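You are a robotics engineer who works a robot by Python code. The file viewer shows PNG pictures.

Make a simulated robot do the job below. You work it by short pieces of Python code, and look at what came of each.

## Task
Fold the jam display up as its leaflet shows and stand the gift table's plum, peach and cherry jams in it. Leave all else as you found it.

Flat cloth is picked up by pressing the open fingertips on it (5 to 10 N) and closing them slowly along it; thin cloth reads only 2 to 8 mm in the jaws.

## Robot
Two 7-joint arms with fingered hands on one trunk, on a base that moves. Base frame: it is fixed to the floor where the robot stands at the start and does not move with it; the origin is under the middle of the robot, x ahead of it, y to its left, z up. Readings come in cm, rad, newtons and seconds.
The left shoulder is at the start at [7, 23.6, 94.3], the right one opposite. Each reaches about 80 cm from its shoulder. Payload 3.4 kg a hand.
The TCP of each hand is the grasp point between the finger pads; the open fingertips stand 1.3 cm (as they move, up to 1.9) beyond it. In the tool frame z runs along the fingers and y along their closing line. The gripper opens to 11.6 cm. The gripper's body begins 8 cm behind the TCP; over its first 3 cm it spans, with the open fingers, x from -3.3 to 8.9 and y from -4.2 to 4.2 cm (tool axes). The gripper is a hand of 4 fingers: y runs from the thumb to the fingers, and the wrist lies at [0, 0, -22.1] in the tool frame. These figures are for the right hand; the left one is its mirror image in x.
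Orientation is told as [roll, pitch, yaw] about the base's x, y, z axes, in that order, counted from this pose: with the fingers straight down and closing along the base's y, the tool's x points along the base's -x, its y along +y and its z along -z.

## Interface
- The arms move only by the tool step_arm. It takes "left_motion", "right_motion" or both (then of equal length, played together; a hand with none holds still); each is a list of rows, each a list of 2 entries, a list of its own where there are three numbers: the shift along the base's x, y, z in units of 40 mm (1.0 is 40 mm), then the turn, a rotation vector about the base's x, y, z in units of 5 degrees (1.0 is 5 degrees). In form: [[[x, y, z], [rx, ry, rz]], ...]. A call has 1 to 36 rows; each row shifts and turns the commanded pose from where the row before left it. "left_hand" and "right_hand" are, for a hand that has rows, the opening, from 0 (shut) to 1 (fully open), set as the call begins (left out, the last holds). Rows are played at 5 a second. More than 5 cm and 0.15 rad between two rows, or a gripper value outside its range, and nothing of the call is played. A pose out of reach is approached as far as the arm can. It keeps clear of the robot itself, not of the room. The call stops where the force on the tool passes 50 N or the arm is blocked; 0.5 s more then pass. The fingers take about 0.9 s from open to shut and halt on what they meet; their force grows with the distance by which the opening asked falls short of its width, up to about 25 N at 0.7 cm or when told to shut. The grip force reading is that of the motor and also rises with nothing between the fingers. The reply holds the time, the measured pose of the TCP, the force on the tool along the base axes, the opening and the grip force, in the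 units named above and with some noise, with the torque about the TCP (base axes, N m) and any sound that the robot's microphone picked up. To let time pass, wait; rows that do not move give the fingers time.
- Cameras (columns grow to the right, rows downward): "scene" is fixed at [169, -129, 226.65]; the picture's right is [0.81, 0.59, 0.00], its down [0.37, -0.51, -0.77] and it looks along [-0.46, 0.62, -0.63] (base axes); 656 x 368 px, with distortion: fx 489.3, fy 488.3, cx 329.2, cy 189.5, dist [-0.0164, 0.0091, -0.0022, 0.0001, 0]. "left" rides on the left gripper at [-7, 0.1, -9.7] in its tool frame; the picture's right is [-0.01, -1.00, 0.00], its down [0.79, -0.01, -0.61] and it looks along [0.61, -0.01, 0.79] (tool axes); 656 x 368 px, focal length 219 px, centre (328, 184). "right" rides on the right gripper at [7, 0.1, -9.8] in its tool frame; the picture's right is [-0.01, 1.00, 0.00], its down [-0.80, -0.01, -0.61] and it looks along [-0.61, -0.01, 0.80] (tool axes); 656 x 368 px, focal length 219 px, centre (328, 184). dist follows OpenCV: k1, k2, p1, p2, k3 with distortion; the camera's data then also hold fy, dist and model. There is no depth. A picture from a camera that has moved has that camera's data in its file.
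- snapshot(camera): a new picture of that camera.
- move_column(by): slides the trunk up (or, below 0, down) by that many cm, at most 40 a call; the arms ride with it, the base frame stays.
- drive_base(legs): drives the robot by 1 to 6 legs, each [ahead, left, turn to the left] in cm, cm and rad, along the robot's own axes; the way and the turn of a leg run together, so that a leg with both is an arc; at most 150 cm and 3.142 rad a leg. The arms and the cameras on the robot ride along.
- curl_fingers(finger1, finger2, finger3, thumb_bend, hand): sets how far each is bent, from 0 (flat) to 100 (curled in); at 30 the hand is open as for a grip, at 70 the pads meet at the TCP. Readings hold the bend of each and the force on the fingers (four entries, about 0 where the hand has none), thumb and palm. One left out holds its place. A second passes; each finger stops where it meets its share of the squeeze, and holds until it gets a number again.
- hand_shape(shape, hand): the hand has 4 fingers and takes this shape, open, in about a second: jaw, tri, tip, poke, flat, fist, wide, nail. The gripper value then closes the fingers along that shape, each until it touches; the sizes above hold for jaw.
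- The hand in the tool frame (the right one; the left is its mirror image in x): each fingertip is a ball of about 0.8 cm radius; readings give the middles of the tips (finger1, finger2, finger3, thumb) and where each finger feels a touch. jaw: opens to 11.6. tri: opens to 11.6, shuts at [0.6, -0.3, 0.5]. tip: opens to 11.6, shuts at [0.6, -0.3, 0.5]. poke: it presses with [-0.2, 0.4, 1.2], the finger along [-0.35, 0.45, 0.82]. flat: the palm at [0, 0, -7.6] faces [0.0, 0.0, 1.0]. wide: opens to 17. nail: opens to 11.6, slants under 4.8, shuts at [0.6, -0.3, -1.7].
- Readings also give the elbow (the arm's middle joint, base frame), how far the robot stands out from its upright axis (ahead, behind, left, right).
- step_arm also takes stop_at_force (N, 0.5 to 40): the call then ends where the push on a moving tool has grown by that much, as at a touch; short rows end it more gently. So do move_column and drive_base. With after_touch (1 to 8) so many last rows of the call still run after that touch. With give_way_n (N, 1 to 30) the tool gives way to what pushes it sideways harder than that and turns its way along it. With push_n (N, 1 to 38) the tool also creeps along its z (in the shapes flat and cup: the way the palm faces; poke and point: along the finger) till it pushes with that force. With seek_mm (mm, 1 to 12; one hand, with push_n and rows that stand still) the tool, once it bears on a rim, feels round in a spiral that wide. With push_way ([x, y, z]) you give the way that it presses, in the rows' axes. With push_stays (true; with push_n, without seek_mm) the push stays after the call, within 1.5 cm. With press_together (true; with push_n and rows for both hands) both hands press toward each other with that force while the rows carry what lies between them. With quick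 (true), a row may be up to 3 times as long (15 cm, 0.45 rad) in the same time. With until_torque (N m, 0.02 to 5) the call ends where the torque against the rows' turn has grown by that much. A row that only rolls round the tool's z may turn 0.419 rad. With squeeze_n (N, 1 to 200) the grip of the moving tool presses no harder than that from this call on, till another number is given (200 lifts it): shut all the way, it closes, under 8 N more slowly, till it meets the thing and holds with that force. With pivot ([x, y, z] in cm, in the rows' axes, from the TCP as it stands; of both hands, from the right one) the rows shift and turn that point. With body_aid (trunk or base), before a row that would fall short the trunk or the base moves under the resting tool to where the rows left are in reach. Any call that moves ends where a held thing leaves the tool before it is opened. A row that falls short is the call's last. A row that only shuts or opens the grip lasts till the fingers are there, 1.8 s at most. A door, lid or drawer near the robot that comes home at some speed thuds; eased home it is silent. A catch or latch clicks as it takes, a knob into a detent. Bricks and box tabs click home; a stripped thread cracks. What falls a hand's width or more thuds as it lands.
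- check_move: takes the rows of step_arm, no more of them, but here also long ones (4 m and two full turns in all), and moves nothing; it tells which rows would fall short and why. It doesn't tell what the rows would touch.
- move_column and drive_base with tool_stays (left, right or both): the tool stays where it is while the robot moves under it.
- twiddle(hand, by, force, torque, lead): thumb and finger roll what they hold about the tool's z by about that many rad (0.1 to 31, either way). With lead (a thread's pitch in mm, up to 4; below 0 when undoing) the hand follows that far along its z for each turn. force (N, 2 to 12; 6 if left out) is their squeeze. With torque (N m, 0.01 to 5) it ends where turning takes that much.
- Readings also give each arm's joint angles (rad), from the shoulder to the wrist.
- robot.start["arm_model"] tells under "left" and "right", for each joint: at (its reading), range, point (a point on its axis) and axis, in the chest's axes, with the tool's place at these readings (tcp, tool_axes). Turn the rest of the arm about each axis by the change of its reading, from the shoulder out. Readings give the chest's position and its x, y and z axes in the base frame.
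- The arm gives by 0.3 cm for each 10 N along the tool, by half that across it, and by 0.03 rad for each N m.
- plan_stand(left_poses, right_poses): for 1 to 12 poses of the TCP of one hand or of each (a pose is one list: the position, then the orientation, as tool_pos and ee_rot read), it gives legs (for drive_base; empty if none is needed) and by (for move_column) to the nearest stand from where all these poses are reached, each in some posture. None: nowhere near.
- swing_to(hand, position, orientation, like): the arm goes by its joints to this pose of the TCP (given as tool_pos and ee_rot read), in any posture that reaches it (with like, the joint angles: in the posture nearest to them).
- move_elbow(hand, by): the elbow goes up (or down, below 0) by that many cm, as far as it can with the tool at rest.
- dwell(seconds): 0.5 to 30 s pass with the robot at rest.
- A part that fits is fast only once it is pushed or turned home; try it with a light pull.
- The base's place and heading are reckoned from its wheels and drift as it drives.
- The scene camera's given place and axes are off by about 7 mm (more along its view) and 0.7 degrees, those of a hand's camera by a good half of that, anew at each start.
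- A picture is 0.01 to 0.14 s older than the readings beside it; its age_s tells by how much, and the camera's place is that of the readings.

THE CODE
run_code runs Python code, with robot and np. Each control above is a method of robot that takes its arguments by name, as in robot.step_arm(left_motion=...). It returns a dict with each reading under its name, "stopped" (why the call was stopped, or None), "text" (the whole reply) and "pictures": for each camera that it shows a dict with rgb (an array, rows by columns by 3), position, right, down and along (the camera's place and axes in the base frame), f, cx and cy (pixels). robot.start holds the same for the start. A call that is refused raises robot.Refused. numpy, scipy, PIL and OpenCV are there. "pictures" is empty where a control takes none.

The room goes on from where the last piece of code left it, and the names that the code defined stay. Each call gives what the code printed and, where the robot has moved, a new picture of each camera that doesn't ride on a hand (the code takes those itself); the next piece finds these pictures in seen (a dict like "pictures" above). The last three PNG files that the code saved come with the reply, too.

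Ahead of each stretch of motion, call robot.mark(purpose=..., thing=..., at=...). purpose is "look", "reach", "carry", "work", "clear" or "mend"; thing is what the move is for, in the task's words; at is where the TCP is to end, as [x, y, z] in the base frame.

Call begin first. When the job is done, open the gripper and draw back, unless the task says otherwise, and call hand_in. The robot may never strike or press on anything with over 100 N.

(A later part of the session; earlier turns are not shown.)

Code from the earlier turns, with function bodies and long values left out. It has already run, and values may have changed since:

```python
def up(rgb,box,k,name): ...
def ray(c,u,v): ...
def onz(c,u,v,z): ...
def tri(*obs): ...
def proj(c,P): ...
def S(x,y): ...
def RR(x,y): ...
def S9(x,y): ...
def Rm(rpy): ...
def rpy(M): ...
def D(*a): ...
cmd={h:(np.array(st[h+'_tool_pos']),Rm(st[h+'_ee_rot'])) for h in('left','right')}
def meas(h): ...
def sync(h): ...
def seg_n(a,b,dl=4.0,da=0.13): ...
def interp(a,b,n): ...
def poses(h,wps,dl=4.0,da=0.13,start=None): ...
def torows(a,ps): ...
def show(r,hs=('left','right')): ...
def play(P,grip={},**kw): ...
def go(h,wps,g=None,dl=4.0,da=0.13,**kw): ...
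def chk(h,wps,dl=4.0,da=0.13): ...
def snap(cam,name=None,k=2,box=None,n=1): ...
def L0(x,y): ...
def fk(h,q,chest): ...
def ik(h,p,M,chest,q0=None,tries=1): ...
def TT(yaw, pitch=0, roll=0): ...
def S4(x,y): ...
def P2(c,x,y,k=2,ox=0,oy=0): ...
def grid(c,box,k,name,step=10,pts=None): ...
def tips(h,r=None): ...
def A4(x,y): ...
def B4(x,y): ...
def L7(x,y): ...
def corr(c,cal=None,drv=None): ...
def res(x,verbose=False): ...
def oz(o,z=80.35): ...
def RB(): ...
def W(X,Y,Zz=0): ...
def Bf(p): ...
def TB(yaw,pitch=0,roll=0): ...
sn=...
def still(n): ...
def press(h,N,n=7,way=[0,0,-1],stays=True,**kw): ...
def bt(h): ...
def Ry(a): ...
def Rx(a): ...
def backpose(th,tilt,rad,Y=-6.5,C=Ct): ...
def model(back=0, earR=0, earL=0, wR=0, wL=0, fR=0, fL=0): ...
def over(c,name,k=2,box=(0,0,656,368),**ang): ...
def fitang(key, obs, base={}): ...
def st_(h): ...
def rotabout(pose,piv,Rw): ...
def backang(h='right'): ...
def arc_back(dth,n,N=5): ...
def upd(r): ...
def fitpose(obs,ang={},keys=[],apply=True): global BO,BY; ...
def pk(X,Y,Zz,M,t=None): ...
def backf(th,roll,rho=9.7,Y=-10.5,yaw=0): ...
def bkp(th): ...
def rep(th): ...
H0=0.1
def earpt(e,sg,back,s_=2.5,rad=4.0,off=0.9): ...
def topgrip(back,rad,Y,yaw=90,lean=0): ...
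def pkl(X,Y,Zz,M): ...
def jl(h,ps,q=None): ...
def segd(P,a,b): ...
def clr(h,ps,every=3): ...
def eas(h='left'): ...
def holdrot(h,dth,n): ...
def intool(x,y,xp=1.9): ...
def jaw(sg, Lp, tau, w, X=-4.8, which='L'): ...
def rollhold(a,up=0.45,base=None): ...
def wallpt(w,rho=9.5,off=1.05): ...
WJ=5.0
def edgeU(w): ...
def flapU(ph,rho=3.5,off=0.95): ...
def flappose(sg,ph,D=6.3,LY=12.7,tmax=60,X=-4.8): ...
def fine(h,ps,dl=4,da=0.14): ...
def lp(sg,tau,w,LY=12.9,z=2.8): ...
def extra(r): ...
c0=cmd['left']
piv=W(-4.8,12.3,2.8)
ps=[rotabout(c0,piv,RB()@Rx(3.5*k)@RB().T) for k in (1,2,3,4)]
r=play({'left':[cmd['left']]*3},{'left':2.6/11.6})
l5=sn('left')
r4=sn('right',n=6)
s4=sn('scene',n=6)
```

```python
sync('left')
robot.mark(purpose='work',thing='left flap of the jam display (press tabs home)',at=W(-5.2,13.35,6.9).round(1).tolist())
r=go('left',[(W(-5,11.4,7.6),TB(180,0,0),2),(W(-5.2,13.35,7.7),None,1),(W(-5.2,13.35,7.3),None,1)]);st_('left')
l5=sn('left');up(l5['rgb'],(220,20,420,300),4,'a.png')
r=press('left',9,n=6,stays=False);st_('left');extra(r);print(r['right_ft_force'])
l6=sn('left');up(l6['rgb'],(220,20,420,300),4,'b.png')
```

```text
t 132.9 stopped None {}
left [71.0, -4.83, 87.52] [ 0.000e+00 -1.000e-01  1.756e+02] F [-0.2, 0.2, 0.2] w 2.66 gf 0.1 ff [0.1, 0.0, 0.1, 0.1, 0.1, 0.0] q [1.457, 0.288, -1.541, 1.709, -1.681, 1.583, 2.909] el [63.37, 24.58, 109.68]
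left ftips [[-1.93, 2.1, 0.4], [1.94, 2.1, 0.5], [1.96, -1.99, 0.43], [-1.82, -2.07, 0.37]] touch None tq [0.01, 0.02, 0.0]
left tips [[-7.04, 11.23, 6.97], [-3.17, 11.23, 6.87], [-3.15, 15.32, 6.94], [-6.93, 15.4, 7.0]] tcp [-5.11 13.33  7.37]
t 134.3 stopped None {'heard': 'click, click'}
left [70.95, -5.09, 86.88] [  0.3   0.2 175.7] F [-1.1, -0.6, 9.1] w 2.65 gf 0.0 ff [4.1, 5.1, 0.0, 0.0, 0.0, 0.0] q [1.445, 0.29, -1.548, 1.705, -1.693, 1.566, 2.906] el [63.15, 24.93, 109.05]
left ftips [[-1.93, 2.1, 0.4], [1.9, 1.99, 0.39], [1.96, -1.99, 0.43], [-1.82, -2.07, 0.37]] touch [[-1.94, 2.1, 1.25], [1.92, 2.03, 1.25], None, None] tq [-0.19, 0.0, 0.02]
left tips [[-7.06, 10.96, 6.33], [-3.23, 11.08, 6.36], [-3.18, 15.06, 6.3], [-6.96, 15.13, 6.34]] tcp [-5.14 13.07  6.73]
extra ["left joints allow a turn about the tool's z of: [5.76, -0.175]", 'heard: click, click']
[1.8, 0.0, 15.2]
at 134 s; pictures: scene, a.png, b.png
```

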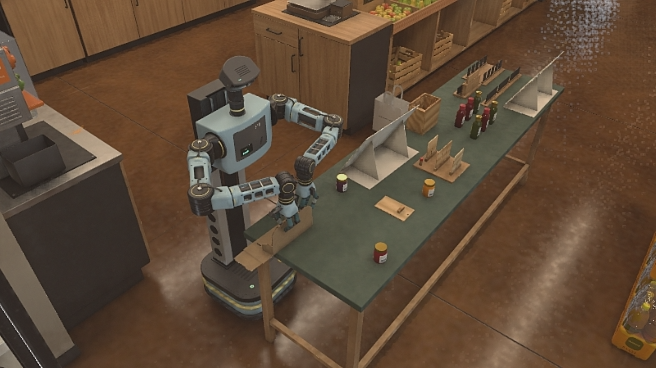

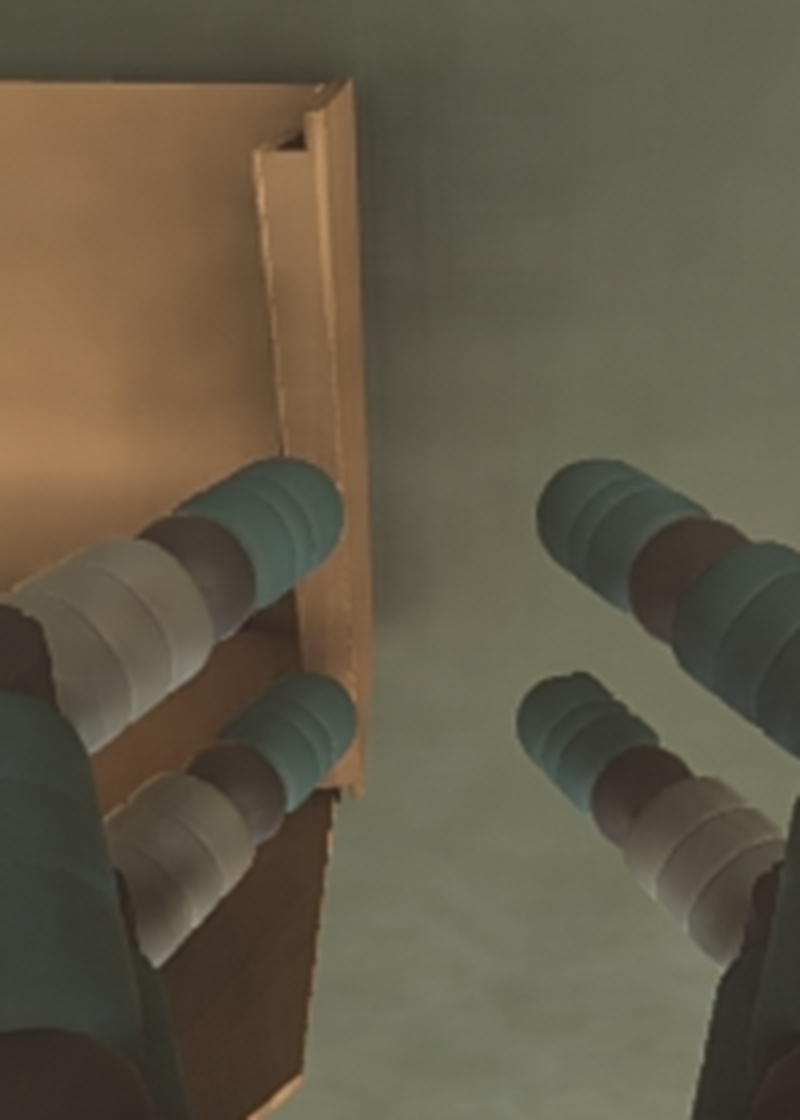

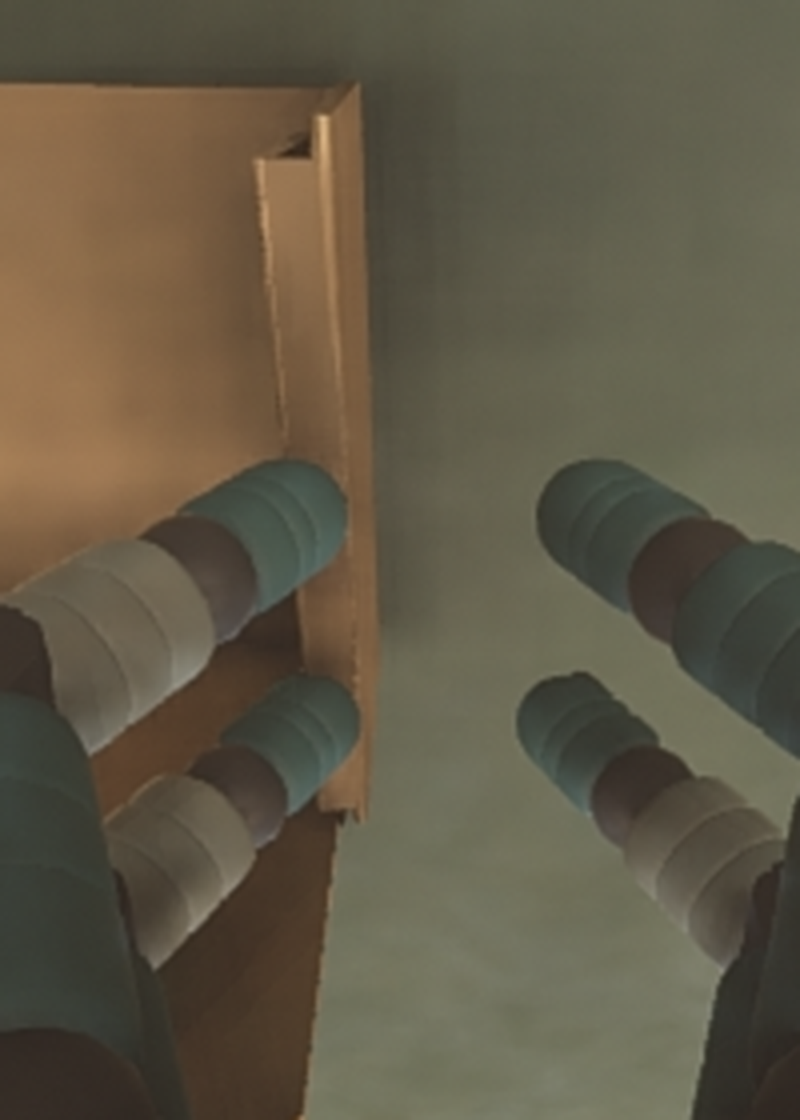

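```python
sync('left');sync('right')
def edgeU2(w,tau,back=1.5):
    a=np.radians(w);sg=np.radians(130-tau);E=np.array([11.7+11.3*np.cos(a),H0+11.3*np.sin(a)])
    return tuple(E-back*np.array([np.cos(sg),np.sin(sg)])-1.0*np.array([-np.sin(sg),np.cos(sg)]))
p0=Bf(cmd['right'][0])
PR=[cmd['right']]+poses('right',[(W(0.5,-3.5,16.3),TB(88),2),(W(-2.5,-18,16),TB(45,0,28)),jaw(-1,(25.5,8),55,WJ,which='U'),jaw(-1,(25.8,0.5),68,WJ,which='U')],da=0.14)
n=len(PR)
PL=poses('left',[(W(-4.6,13.5,12),TB(168),3),(W(-2,12,17.5),TB(140),4),(W(1.2,4.5,16.8),TB(90),9)])
PL=PL+[PL[-1]]*(n-len(PL))
def hd(a,b):
    A=np.array([a[0]-a[1][:,2]*t for t in np.linspace(0,24,9)]);return round(segd(A,b[0],b[0]-b[1][:,2]*24),1)
print(n,len(PL),[hd(a,b) for a,b in zip(PL,PR)])
lift=[jaw(-1,(24.6,-1.6),70,WJ,which='U')]+[jaw(-1,edgeU2(w,np.interp(w,[0,70],[70,60])),np.interp(w,[0,70],[70,60]),WJ,which='U') for w in (-2,6,15,25,35,45,55,65,74)]+[jaw(-1,edgeU(85),60,WJ,which='U')]
rr=robot.check_move(left_motion=torows(cmd['left'],PL),right_motion=torows(cmd['right'],PR));print(rr['text'])
rr=robot.check_move(right_motion=torows(cmd['right'],PR[::2]+[PR[-1]]+lift+[flappose(-1,ph) for ph in (0,30,60,80,100)]+[lp(-1,t,3) for t in (21,7,0)]));print(rr['text'])
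```

```text
19 19 [np.float64(16.8), np.float64(17.3), np.float64(17.7), np.float64(19.1), np.float64(20.7), np.float64(22.2), np.float64(23.8), np.float64(25.1), np.float64(26.3), np.float64(27.6), np.float64(28.3), np.float64(29.0), np.float64(29.9), np.float64(30.8), np.float64(31.8), np.float64(32.8), np.float64(34.6), np.float64(35.9), np.float64(37.7)]
every row is in reach
left fingertips at the last pose, as now bent (base frame): [[74.6, -11.8, 96.2], [74.4, -15.6, 96.2], [78.4, -16.0, 96.2], [78.8, -12.2, 96.3]]
right fingertips at the last pose, as now bent (base frame): [[66.4, -44.9, 77.6], [70.2, -45.1, 77.6], [70.1, -45.5, 76.5], [66.3, -45.3, 76.5]]
every row is in reach
right fingertips at the last pose, as now bent (base frame): [[67.7, -28.0, 82.4], [71.5, -28.3, 82.4], [71.4, -29.5, 82.3], [67.6, -29.2, 82.4]]
at 134 s; pictures: scene
```

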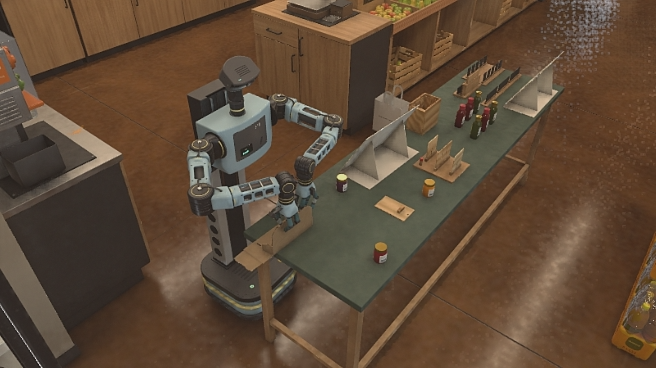

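```python
robot.mark(purpose='reach',thing='right side wall of the jam display',at=PR[-1][0].round(1).tolist())
r=play({'left':PL,'right':PR},{'right':4.7/11.6,'left':4.5/11.6});sync('left');sync('right');st_('right');bt('left');extra(r)
l4=sn('left');over(l4,'l.png',back=85,earL=90,earR=70,wL=90,fL=180);r4=sn('right');over(r4,'r.png',back=85,earL=90,earR=70,wL=90,fL=180);s4=sn('scene');over(s4,'a.png',7,(200,150,370,300),back=85,earL=90,earR=70,wL=90,fL=180)
```

```text
t 139.7 stopped None {}
left [76.84, -13.98, 96.65] [-0.3 -0.1 85.6] F [0.3, -0.6, 0.3] w 4.55 gf 0.0 ff [0.0, 0.0, 0.0, 0.0, 0.0, 0.0] q [1.641, -0.12, -1.443, 1.096, -1.569, 1.703, 1.14] el [63.24, 13.12, 115.08]
right [68.34, -45.57, 77.22] [68.2  0.  -4.5] F [0.4, 0.6, 1.0] w 4.57 gf 0.1 ff [0.0, 0.1, 0.1, 0.0, 0.0, 0.0] q [0.941, 1.175, -1.758, 0.792, -0.138, 1.628, 0.761] el [46.91, -51.49, 104.57]
right ftips [[1.89, 3.09, 0.52], [-1.94, 3.21, 0.52], [-1.88, -3.22, 0.45], [1.94, -3.07, 0.55]] touch None tq [-0.02, -0.02, 0.01]
right tips [[-6.48, -25.86, -0.25], [-2.65, -25.82, -0.14], [-2.71, -28.27, -6.09], [-6.53, -28.12, -5.98]] tcp [ -4.59 -27.49  -2.93]
left tips [[-1.62, 6.54, 15.99], [-1.63, 2.77, 15.96], [4.47, 2.71, 16.02], [4.46, 6.59, 16.12]] tcp [ 1.42  4.66 16.5 ]
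extra ["left joints allow a turn about the tool's z of: [4.014, -1.92]", "right joints allow a turn about the tool's z of: [2.269, -3.84]"]
at 140 s; pictures: scene, l.png, r.png, a.png
```

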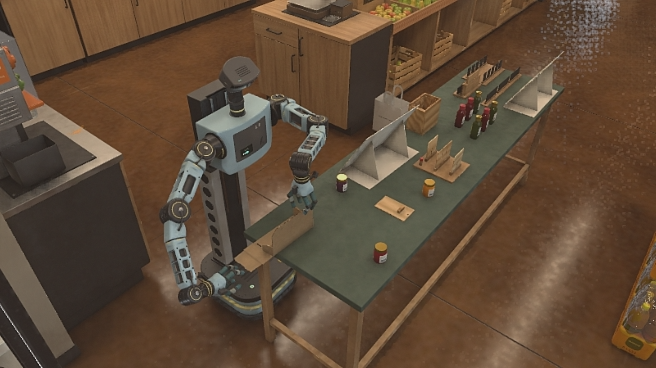

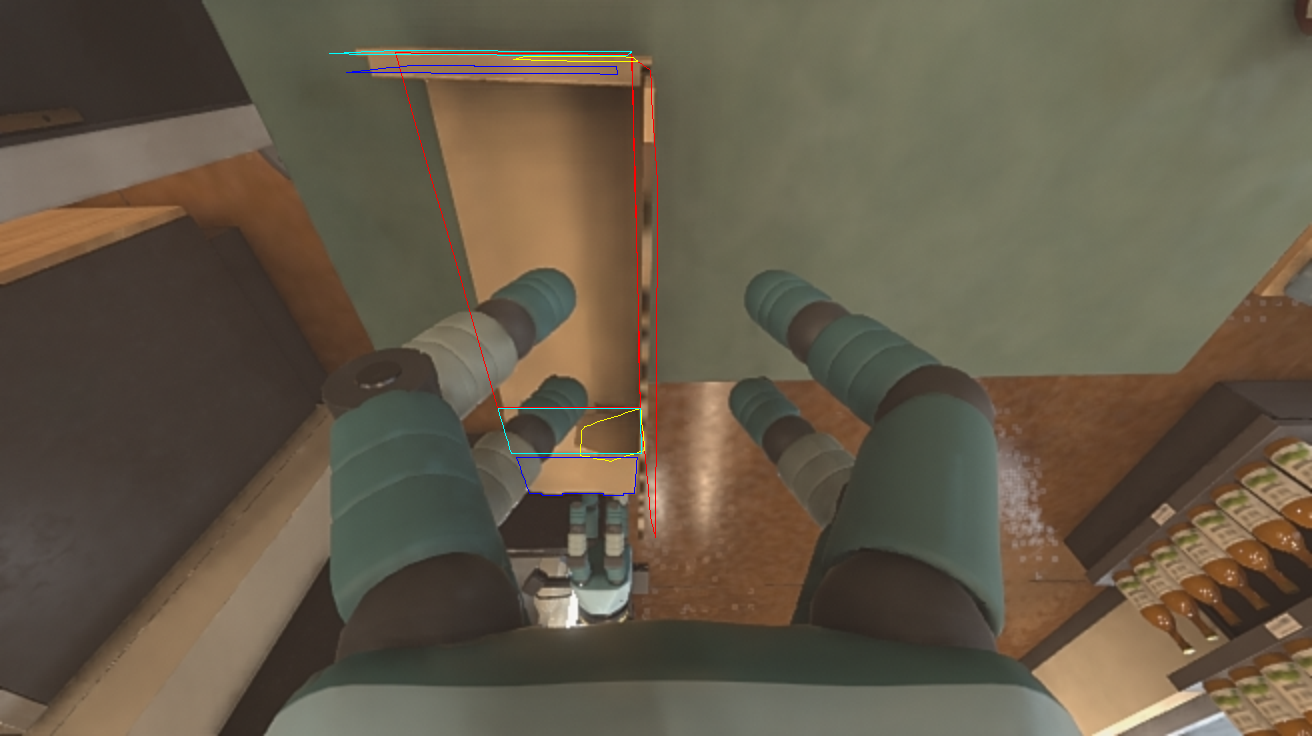

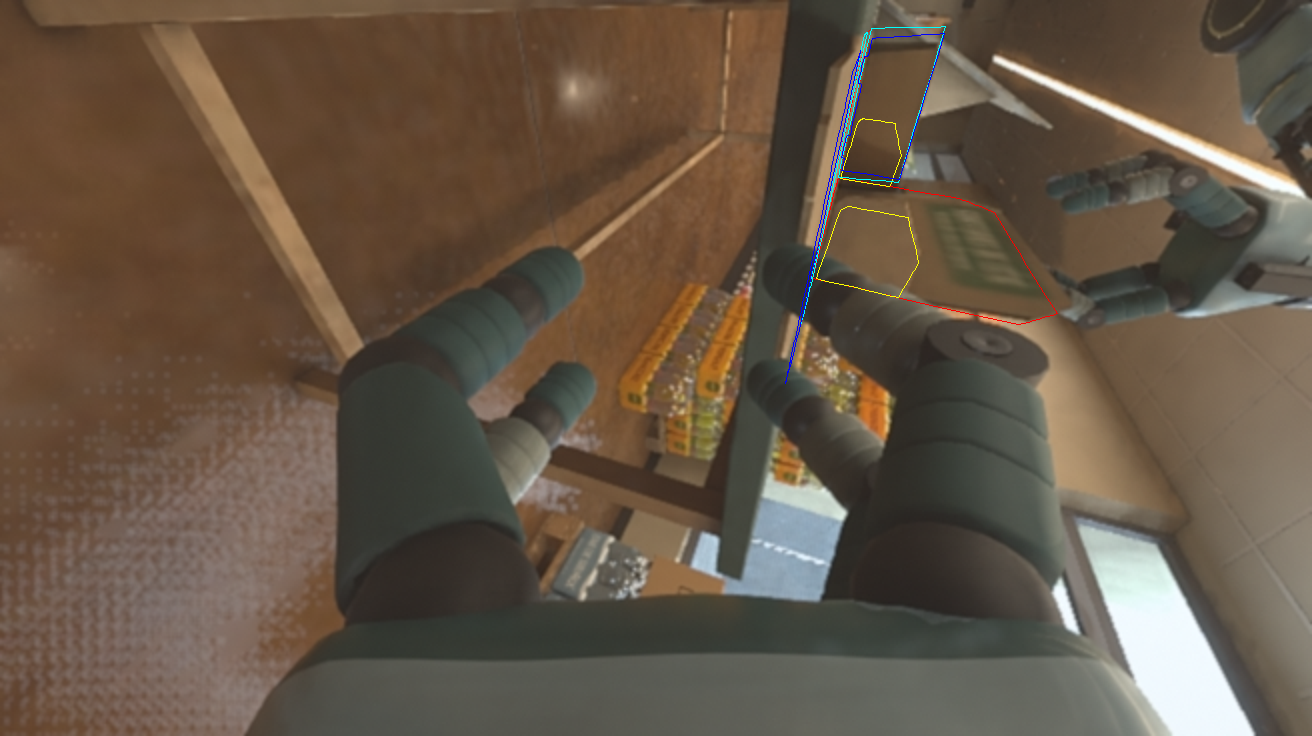

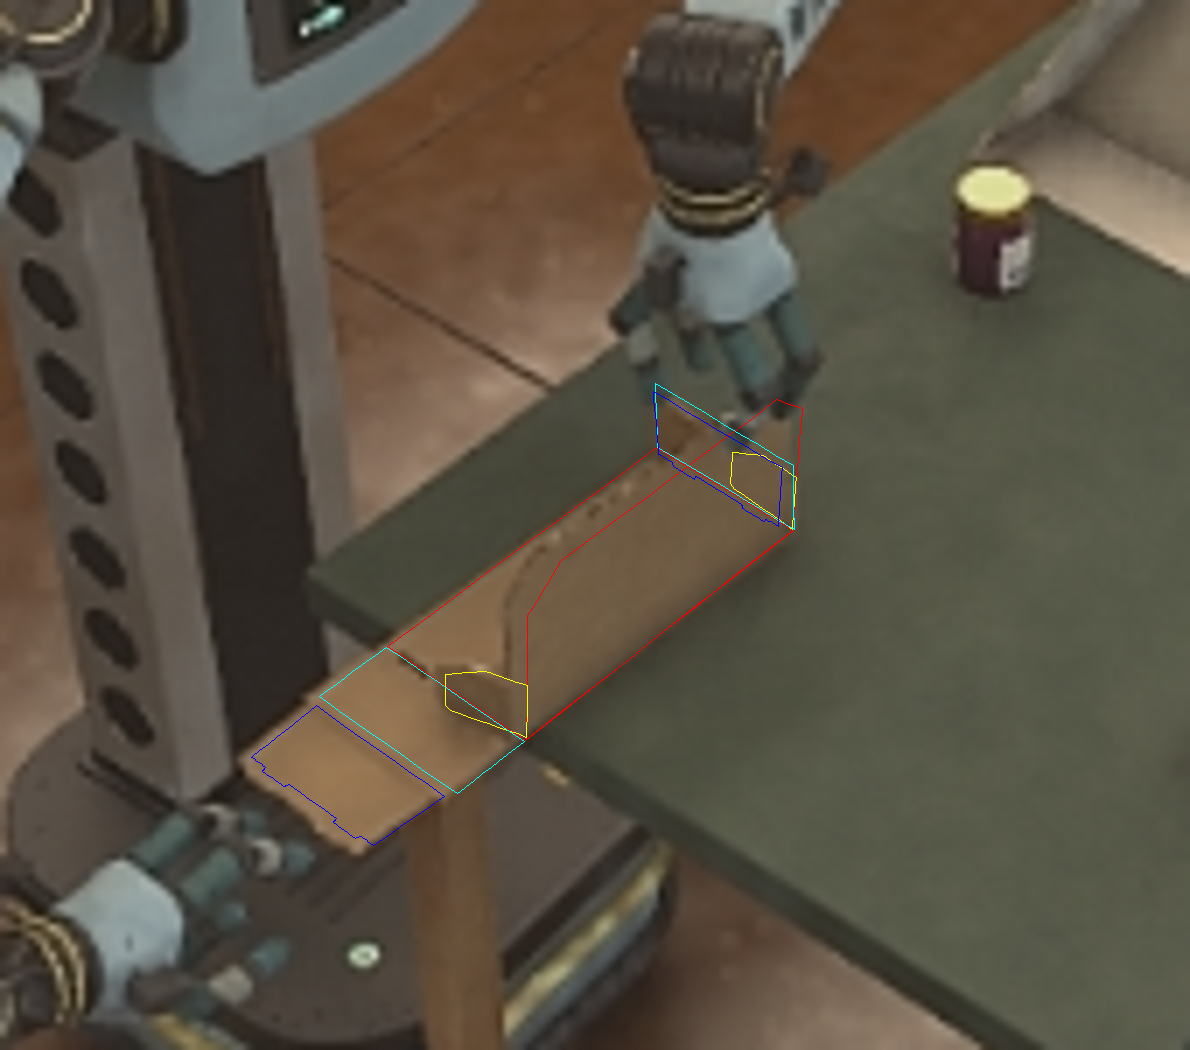

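```python
l4=sn('left',n=6);r4=sn('right',n=6)
up(l4['rgb'],(235,180,345,290),10,'a.png');up(r4['rgb'],(390,0,550,200),6,'b.png');up(l4['rgb'],(160,10,345,90),8,'c.png')
```

```text
at 140 s; pictures: a.png, b.png, c.png
```

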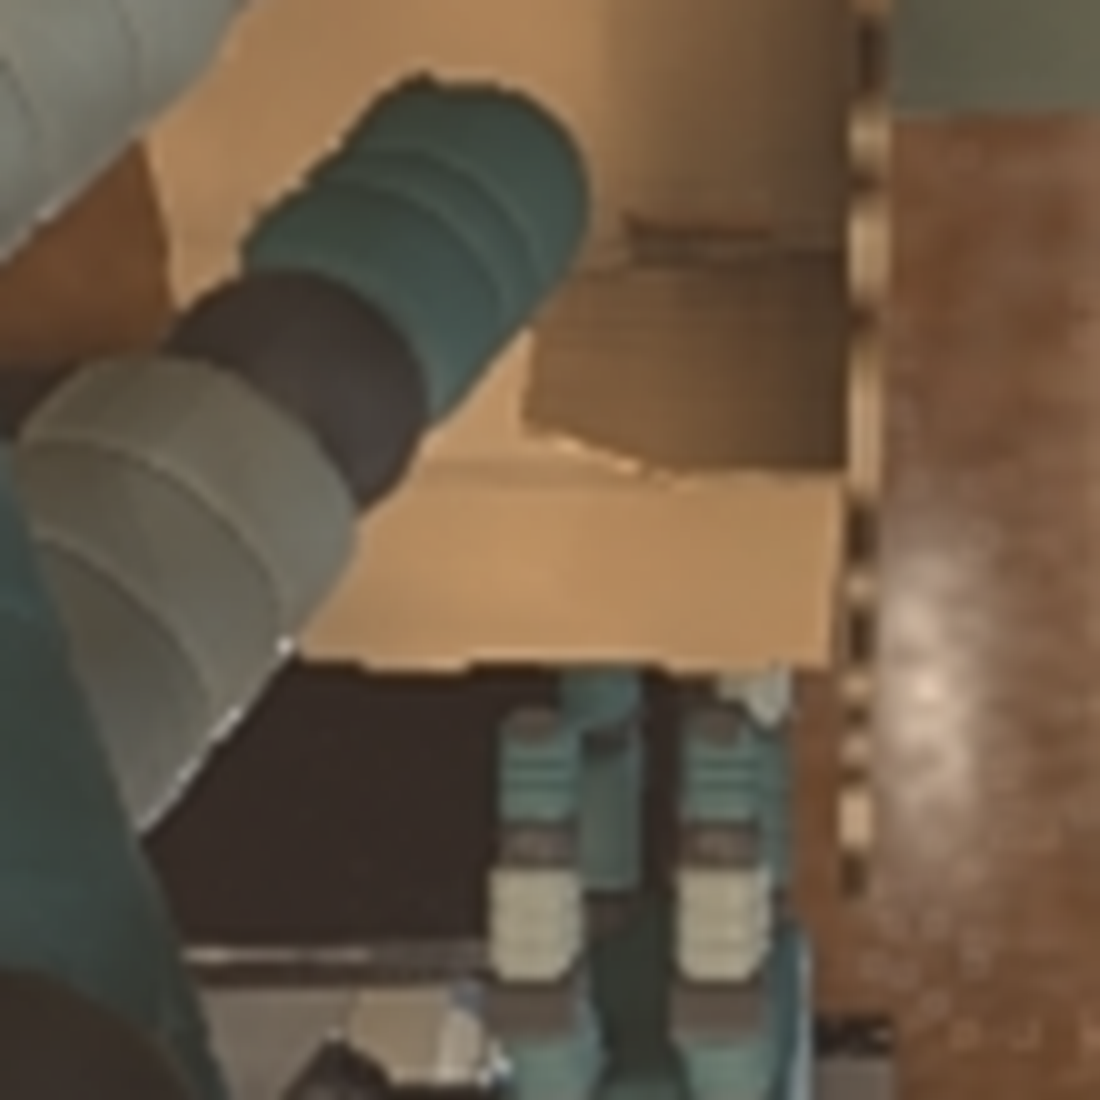

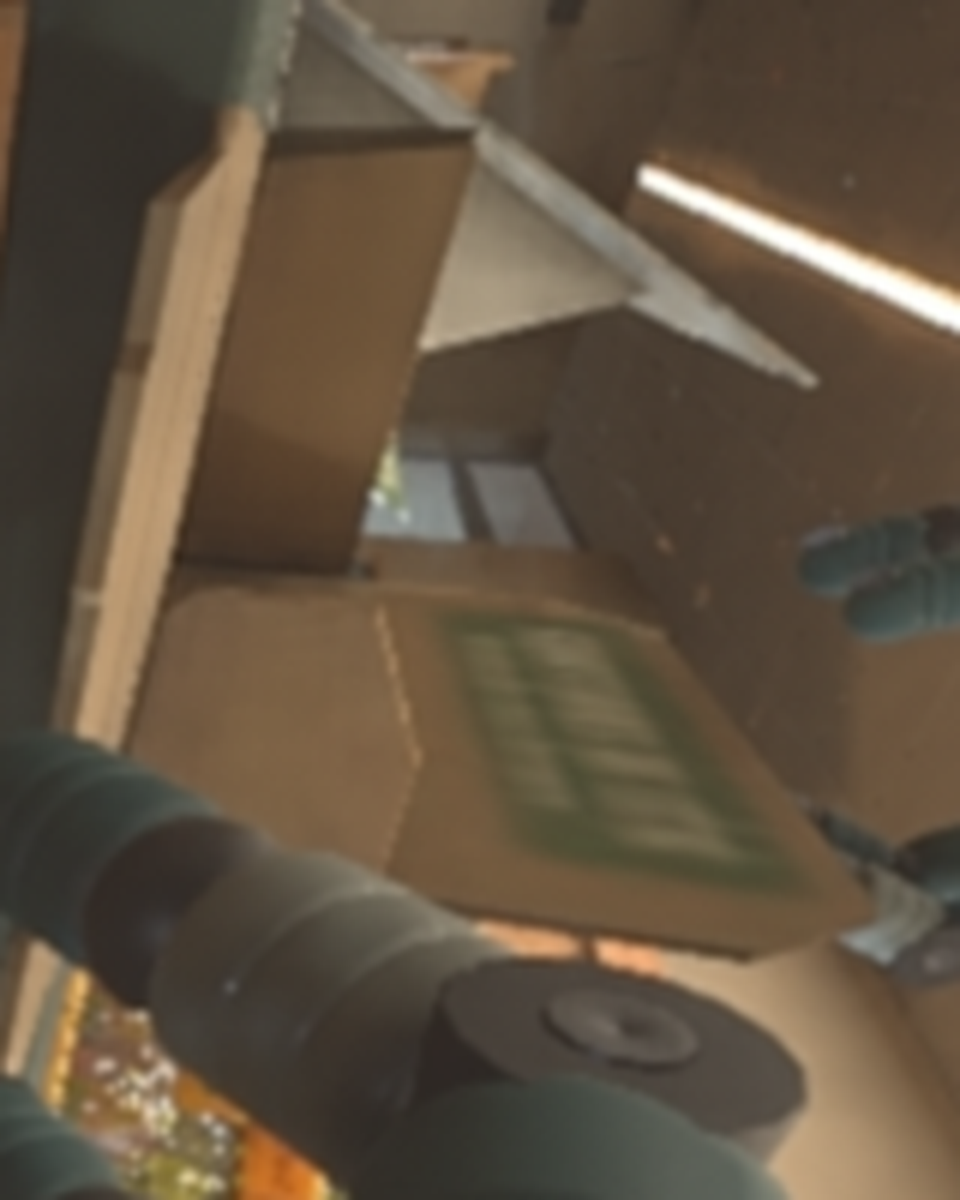

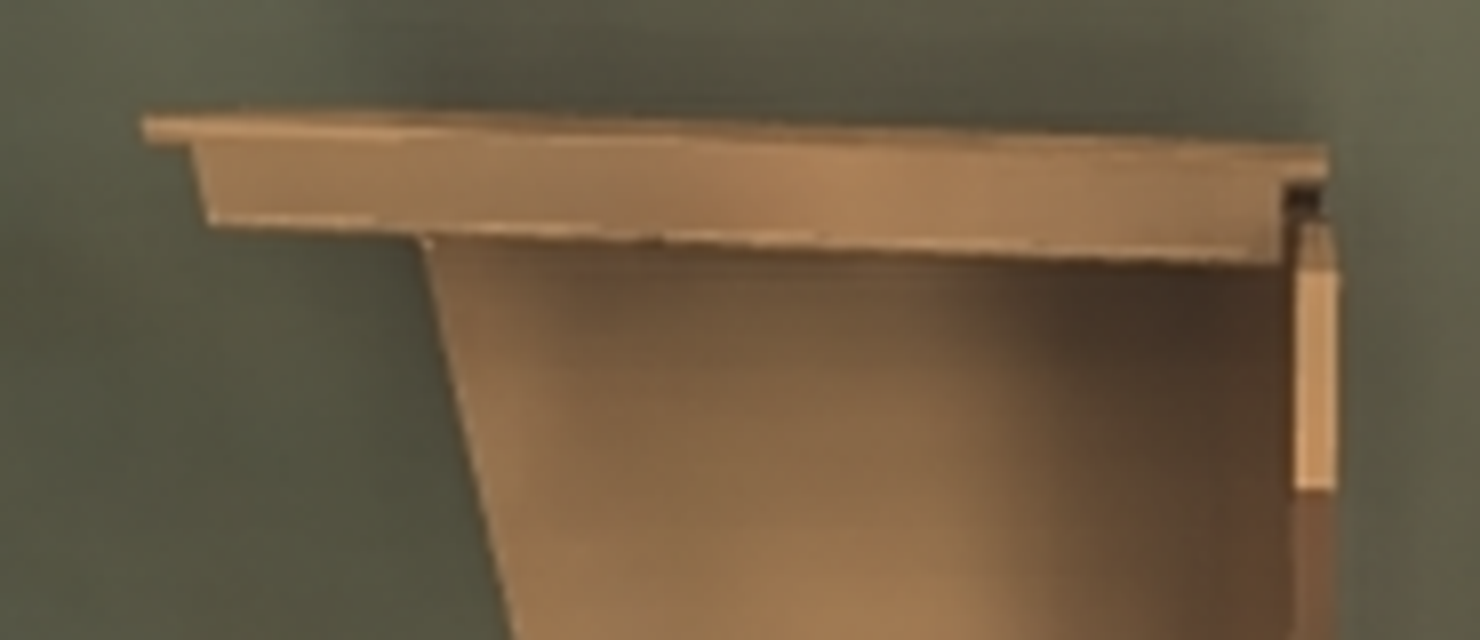

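```python
def C8(x,y): return P2(l4,x,y,8,160,10)
def A10(x,y): return P2(l4,x,y,10,235,180)
def B6(x,y): return P2(r4,x,y,6,390,0)
x=fitpose([(C8(143,127),'wallL',2),(C8(1328,163),'wallL',1),(C8(1318,270),'back',4),(C8(1316,490),'back',3),(A10(523,420),'earR',3),(A10(665,478),'earR',2),(A10(828,664),'flapR',1),(A10(168,245),'base',3),(B6(380,605),'earR',3),(B6(420,760),'earR',2),(B6(750,958),'back',1),(B6(875,908),'back',2),(B6(665,635),'back',3),(B6(475,130),'wallL',2)],{'back':88,'earR':70,'wL':90,'fL':180,'wR':0},['back','earR','wL','wR'])
ANG=dict(back=x[3],earR=x[4],wL=x[5],fL=180,earL=90,wR=x[6]);over(l4,'l.png',**ANG);over(r4,'r.png',3,(330,0,600,220),**ANG)
```

```text
fit [ 0.62  0.12 -1.68 89.82 78.64 94.21  0.29] {'back': np.float64(89.8), 'earR': np.float64(78.6), 'wL': np.float64(94.2), 'wR': np.float64(0.3)} res [ -1.3  -0.6  -0.7   1.1   0.9 -11.8  -0.   16.8   0.8  -1.    1.5  -1.3
  -0.9  -0.   -1.9  -3.2  -3.5   1.2  -2.3  -0.6  -2.9  -3.2  -3.4  -1.2
  -3.   -1.4   1.2  -0.8] [ 75.67 -18.4   80.15] -6.14
at 140 s; pictures: l.png, r.png
```

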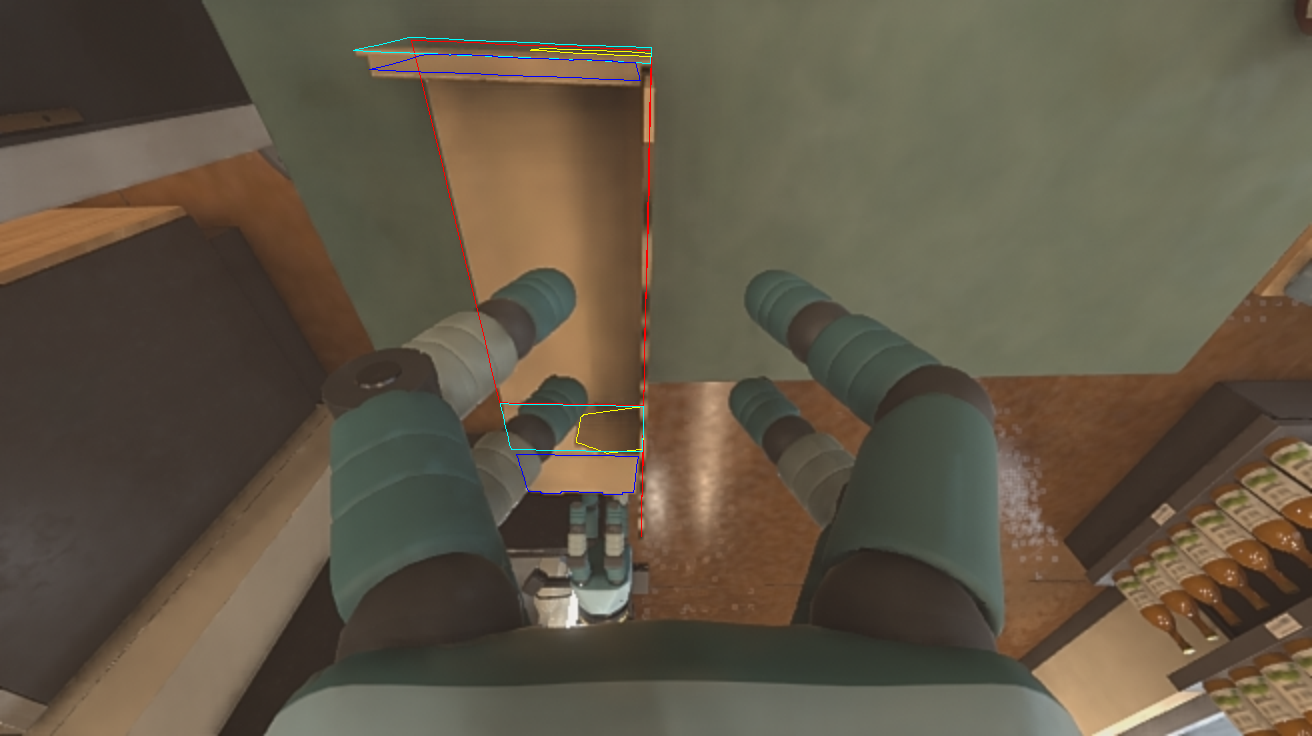

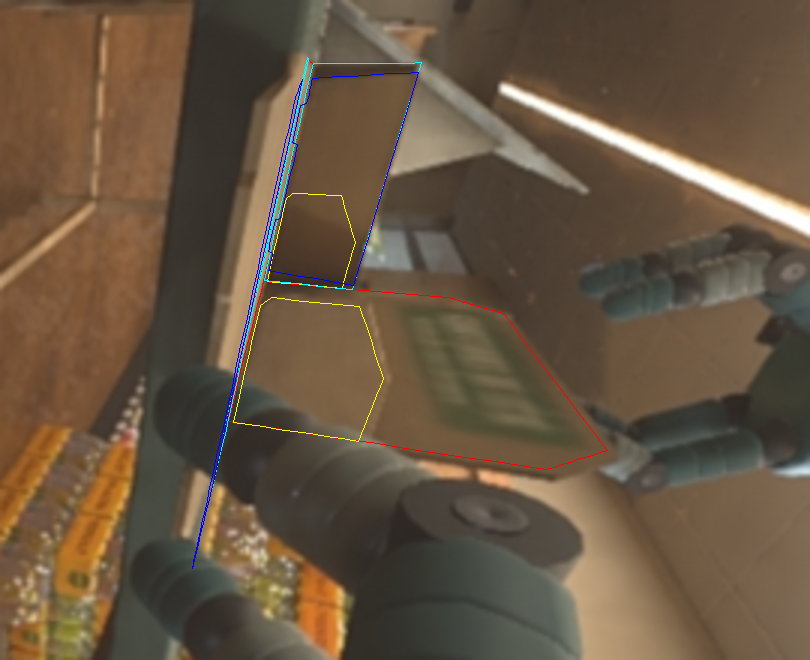

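```python
x=fitpose([(C8(143,127),'wallL',2),(C8(1328,163),'wallL',1),(A10(523,420),'earR',3),(A10(665,478),'earR',2),(A10(828,664),'flapR',1),(A10(168,245),'base',3),(B6(380,605),'earR',3),(B6(420,760),'earR',2),(B6(750,958),'back',1),(B6(875,908),'back',2),(B6(665,635),'back',3),(B6(475,130),'wallL',2)],{'back':88,'earR':70,'wL':90,'fL':180,'wR':0},['back','earR','wR'])
print('back top in left cam',[Bf(onz(*C8(*p),80.15+13.3)).round(2) for p in[(1316,490)]],Bf(onz(*A10(868,300),80.15+13.3)).round(2))
gp=(W(0.15,4.3,10.2),TB(90))
PL=poses('left',[(W(0.3,4.3,14),TB(90),1),gp+(2,)])
PR=poses('right',[jaw(-1,(24.8,-1.7),70,WJ,which='U')+(3,)])
robot.mark(purpose='reach',thing='back panel of the jam display (to hold it)',at=gp[0].round(1).tolist())
r=play({'left':PL,'right':PR},{'left':2.5/11.6});bt('left');bt('right')
l4=sn('left');over(l4,'l.png',back=89,earR=79,wL=90,fL=180,earL=90)
```

```text
fit [-6.000e-02 -4.700e-01 -2.600e-01  8.982e+01  8.205e+01 -1.530e+00] {'back': np.float64(89.8), 'earR': np.float64(82.1), 'wR': np.float64(-1.5)} res [-0.7 -0.2 -0.1  2.3  0.1 -0.3  1.   0.1 -1.4 -0.1 -1.8 -1.2 -3.   0.4
 -1.7 -0.4 -1.4 -1.6 -1.8  0.3 -2.5 -0.4  1.2 -0.4] [ 75.62 -18.87  80.15] -6.4
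back top in left cam [array([-0.02, 10.33, 13.3 ])] [ 0.05 -0.02 13.3 ]
t 141.0 stopped None {}
left [75.86, -14.56, 90.47] [-0.1 -0.1 83.5] F [0.4, -0.5, 0.0] w 2.37 gf 0.0 ff [0.0, 0.0, 0.0, 0.1, 0.0, 0.0] q [1.539, -0.119, -1.524, 1.134, -1.627, 1.6, 1.133] el [63.1, 13.69, 111.8]
right [67.92, -44.51, 75.62] [69.9  0.  -6.4] F [0.6, -0.3, 0.1] w 4.57 gf 0.0 ff [0.0, 0.0, 0.0, 0.1, 0.0, 0.0] q [0.876, 1.162, -1.747, 0.806, -0.08, 1.593, 0.728] el [46.66, -51.48, 103.58]
left tips [[-2.23, 6.23, 9.84], [-2.26, 2.44, 9.78], [1.83, 2.43, 9.84], [1.88, 6.24, 9.78]] tcp [-0.24  4.31 10.32]
right tips [[-6.68, -24.79, -1.81], [-2.85, -24.75, -1.69], [-2.91, -27.03, -7.71], [-6.73, -26.88, -7.6]] tcp [ -4.79 -26.34  -4.53]
at 141 s; pictures: scene, l.png
```

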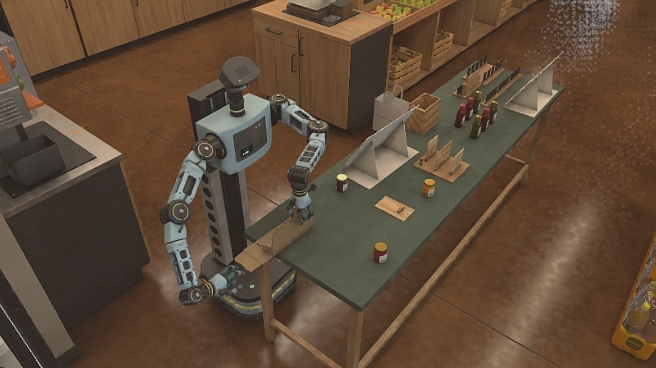

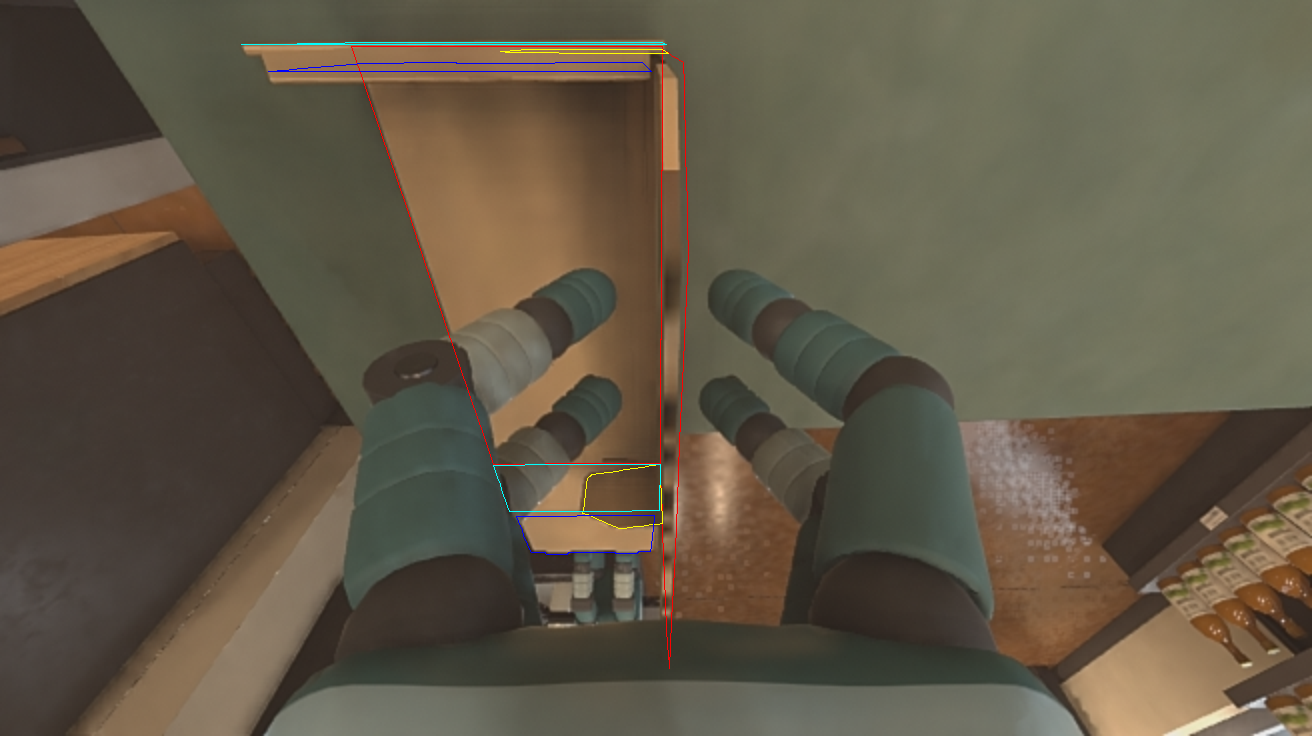

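```python
sync('left');sync('right')
robot.mark(purpose='work',thing='back panel of the jam display (hold it upright)',at=W(0,4.3,10.2).round(1).tolist())
p=cmd['left'][0]+RB()@[0.22,0,0]
r=play({'left':[(p,cmd['left'][1])]*3},{'left':0.0},squeeze_n=200);bt('left')
r=press('left',15,n=4);bt('left')
l4=sn('left');over(l4,'a.png',back=90,earR=80,wL=90,fL=180,earL=90)
def lf(w):
    t=np.interp(w,[0,70],[70,60]);return jaw(-1,edgeU2(w,t),t,WJ,which='U')
robot.mark(purpose='work',thing='right side wall of the jam display',at=jaw(-1,edgeU(85),60,WJ,which='U')[0].round(1).tolist())
r=play({'right':[lf(w) for w in (-4,3,10,17,24,31,38)]});st_('right');print(r['left_ft_force'])
l4=sn('left');over(l4,'l.png',6,(230,190,370,310),back=90,earR=85,wL=90,fL=180,earL=90,wR=38);r4=sn('right');over(r4,'r.png',back=90,earR=85,wL=90,fL=180,earL=90,wR=38)
```

```text
t 142.3 stopped None {}
left [76.23, -14.58, 90.43] [-0.2 -0.1 83.3] F [-0.5, 0.9, -0.5] w 0.01 gf 24.9 ff [5.5, 5.3, 5.2, 0.1, 5.6, 0.0] q [1.539, -0.127, -1.524, 1.115, -1.627, 1.6, 1.121] el [63.35, 13.49, 111.71]
left tips [[-0.76, 6.19, 9.77], [-0.76, 2.52, 9.78], [0.76, 2.37, 9.76], [0.8, 6.21, 9.82]] tcp [ 0.13  4.33 10.28]
t 143.3 stopped None {}
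left [76.23, -14.48, 90.17] [-0.2  0.  83.3] F [0.3, 1.5, 16.9] w 0.01 gf 24.8 ff [27.0, 25.1, 25.1, 0.0, 27.2, 0.1] q [1.534, -0.129, -1.527, 1.105, -1.63, 1.593, 1.114] el [63.37, 13.6, 111.75]
left tips [[-0.7, 6.3, 9.62], [-0.62, 2.44, 9.65], [0.64, 2.55, 9.64], [0.47, 6.4, 9.6]] tcp [ 0.12  4.43 10.02]
t 145.3 stopped None {}
right [68.1, -40.84, 82.71] [64.5  0.1 -6.5] F [0.8, -0.3, -1.1] w 4.59 gf 0.0 ff [0.3, 0.8, 0.0, 0.1, 0.1, 0.1] q [1.063, 1.477, -1.677, 1.374, -0.295, 1.328, 1.005] el [41.12, -54.51, 109.73]
right ftips [[1.89, 3.09, 0.52], [-1.84, 3.23, 0.53], [-1.88, -3.22, 0.45], [1.94, -3.07, 0.55]] touch [[1.86, 4.23, -0.13], [-1.91, 4.26, -0.18], None, None] tq [0.01, 0.03, -0.01]
right tips [[-6.9, -20.87, 5.13], [-3.17, -20.81, 5.24], [-3.15, -23.66, -0.54], [-6.97, -23.5, -0.44]] tcp [ -5.02 -22.67   2.56]
[1.7, -1.0, 14.7]
at 145 s; pictures: scene, a.png, l.png, r.png
```

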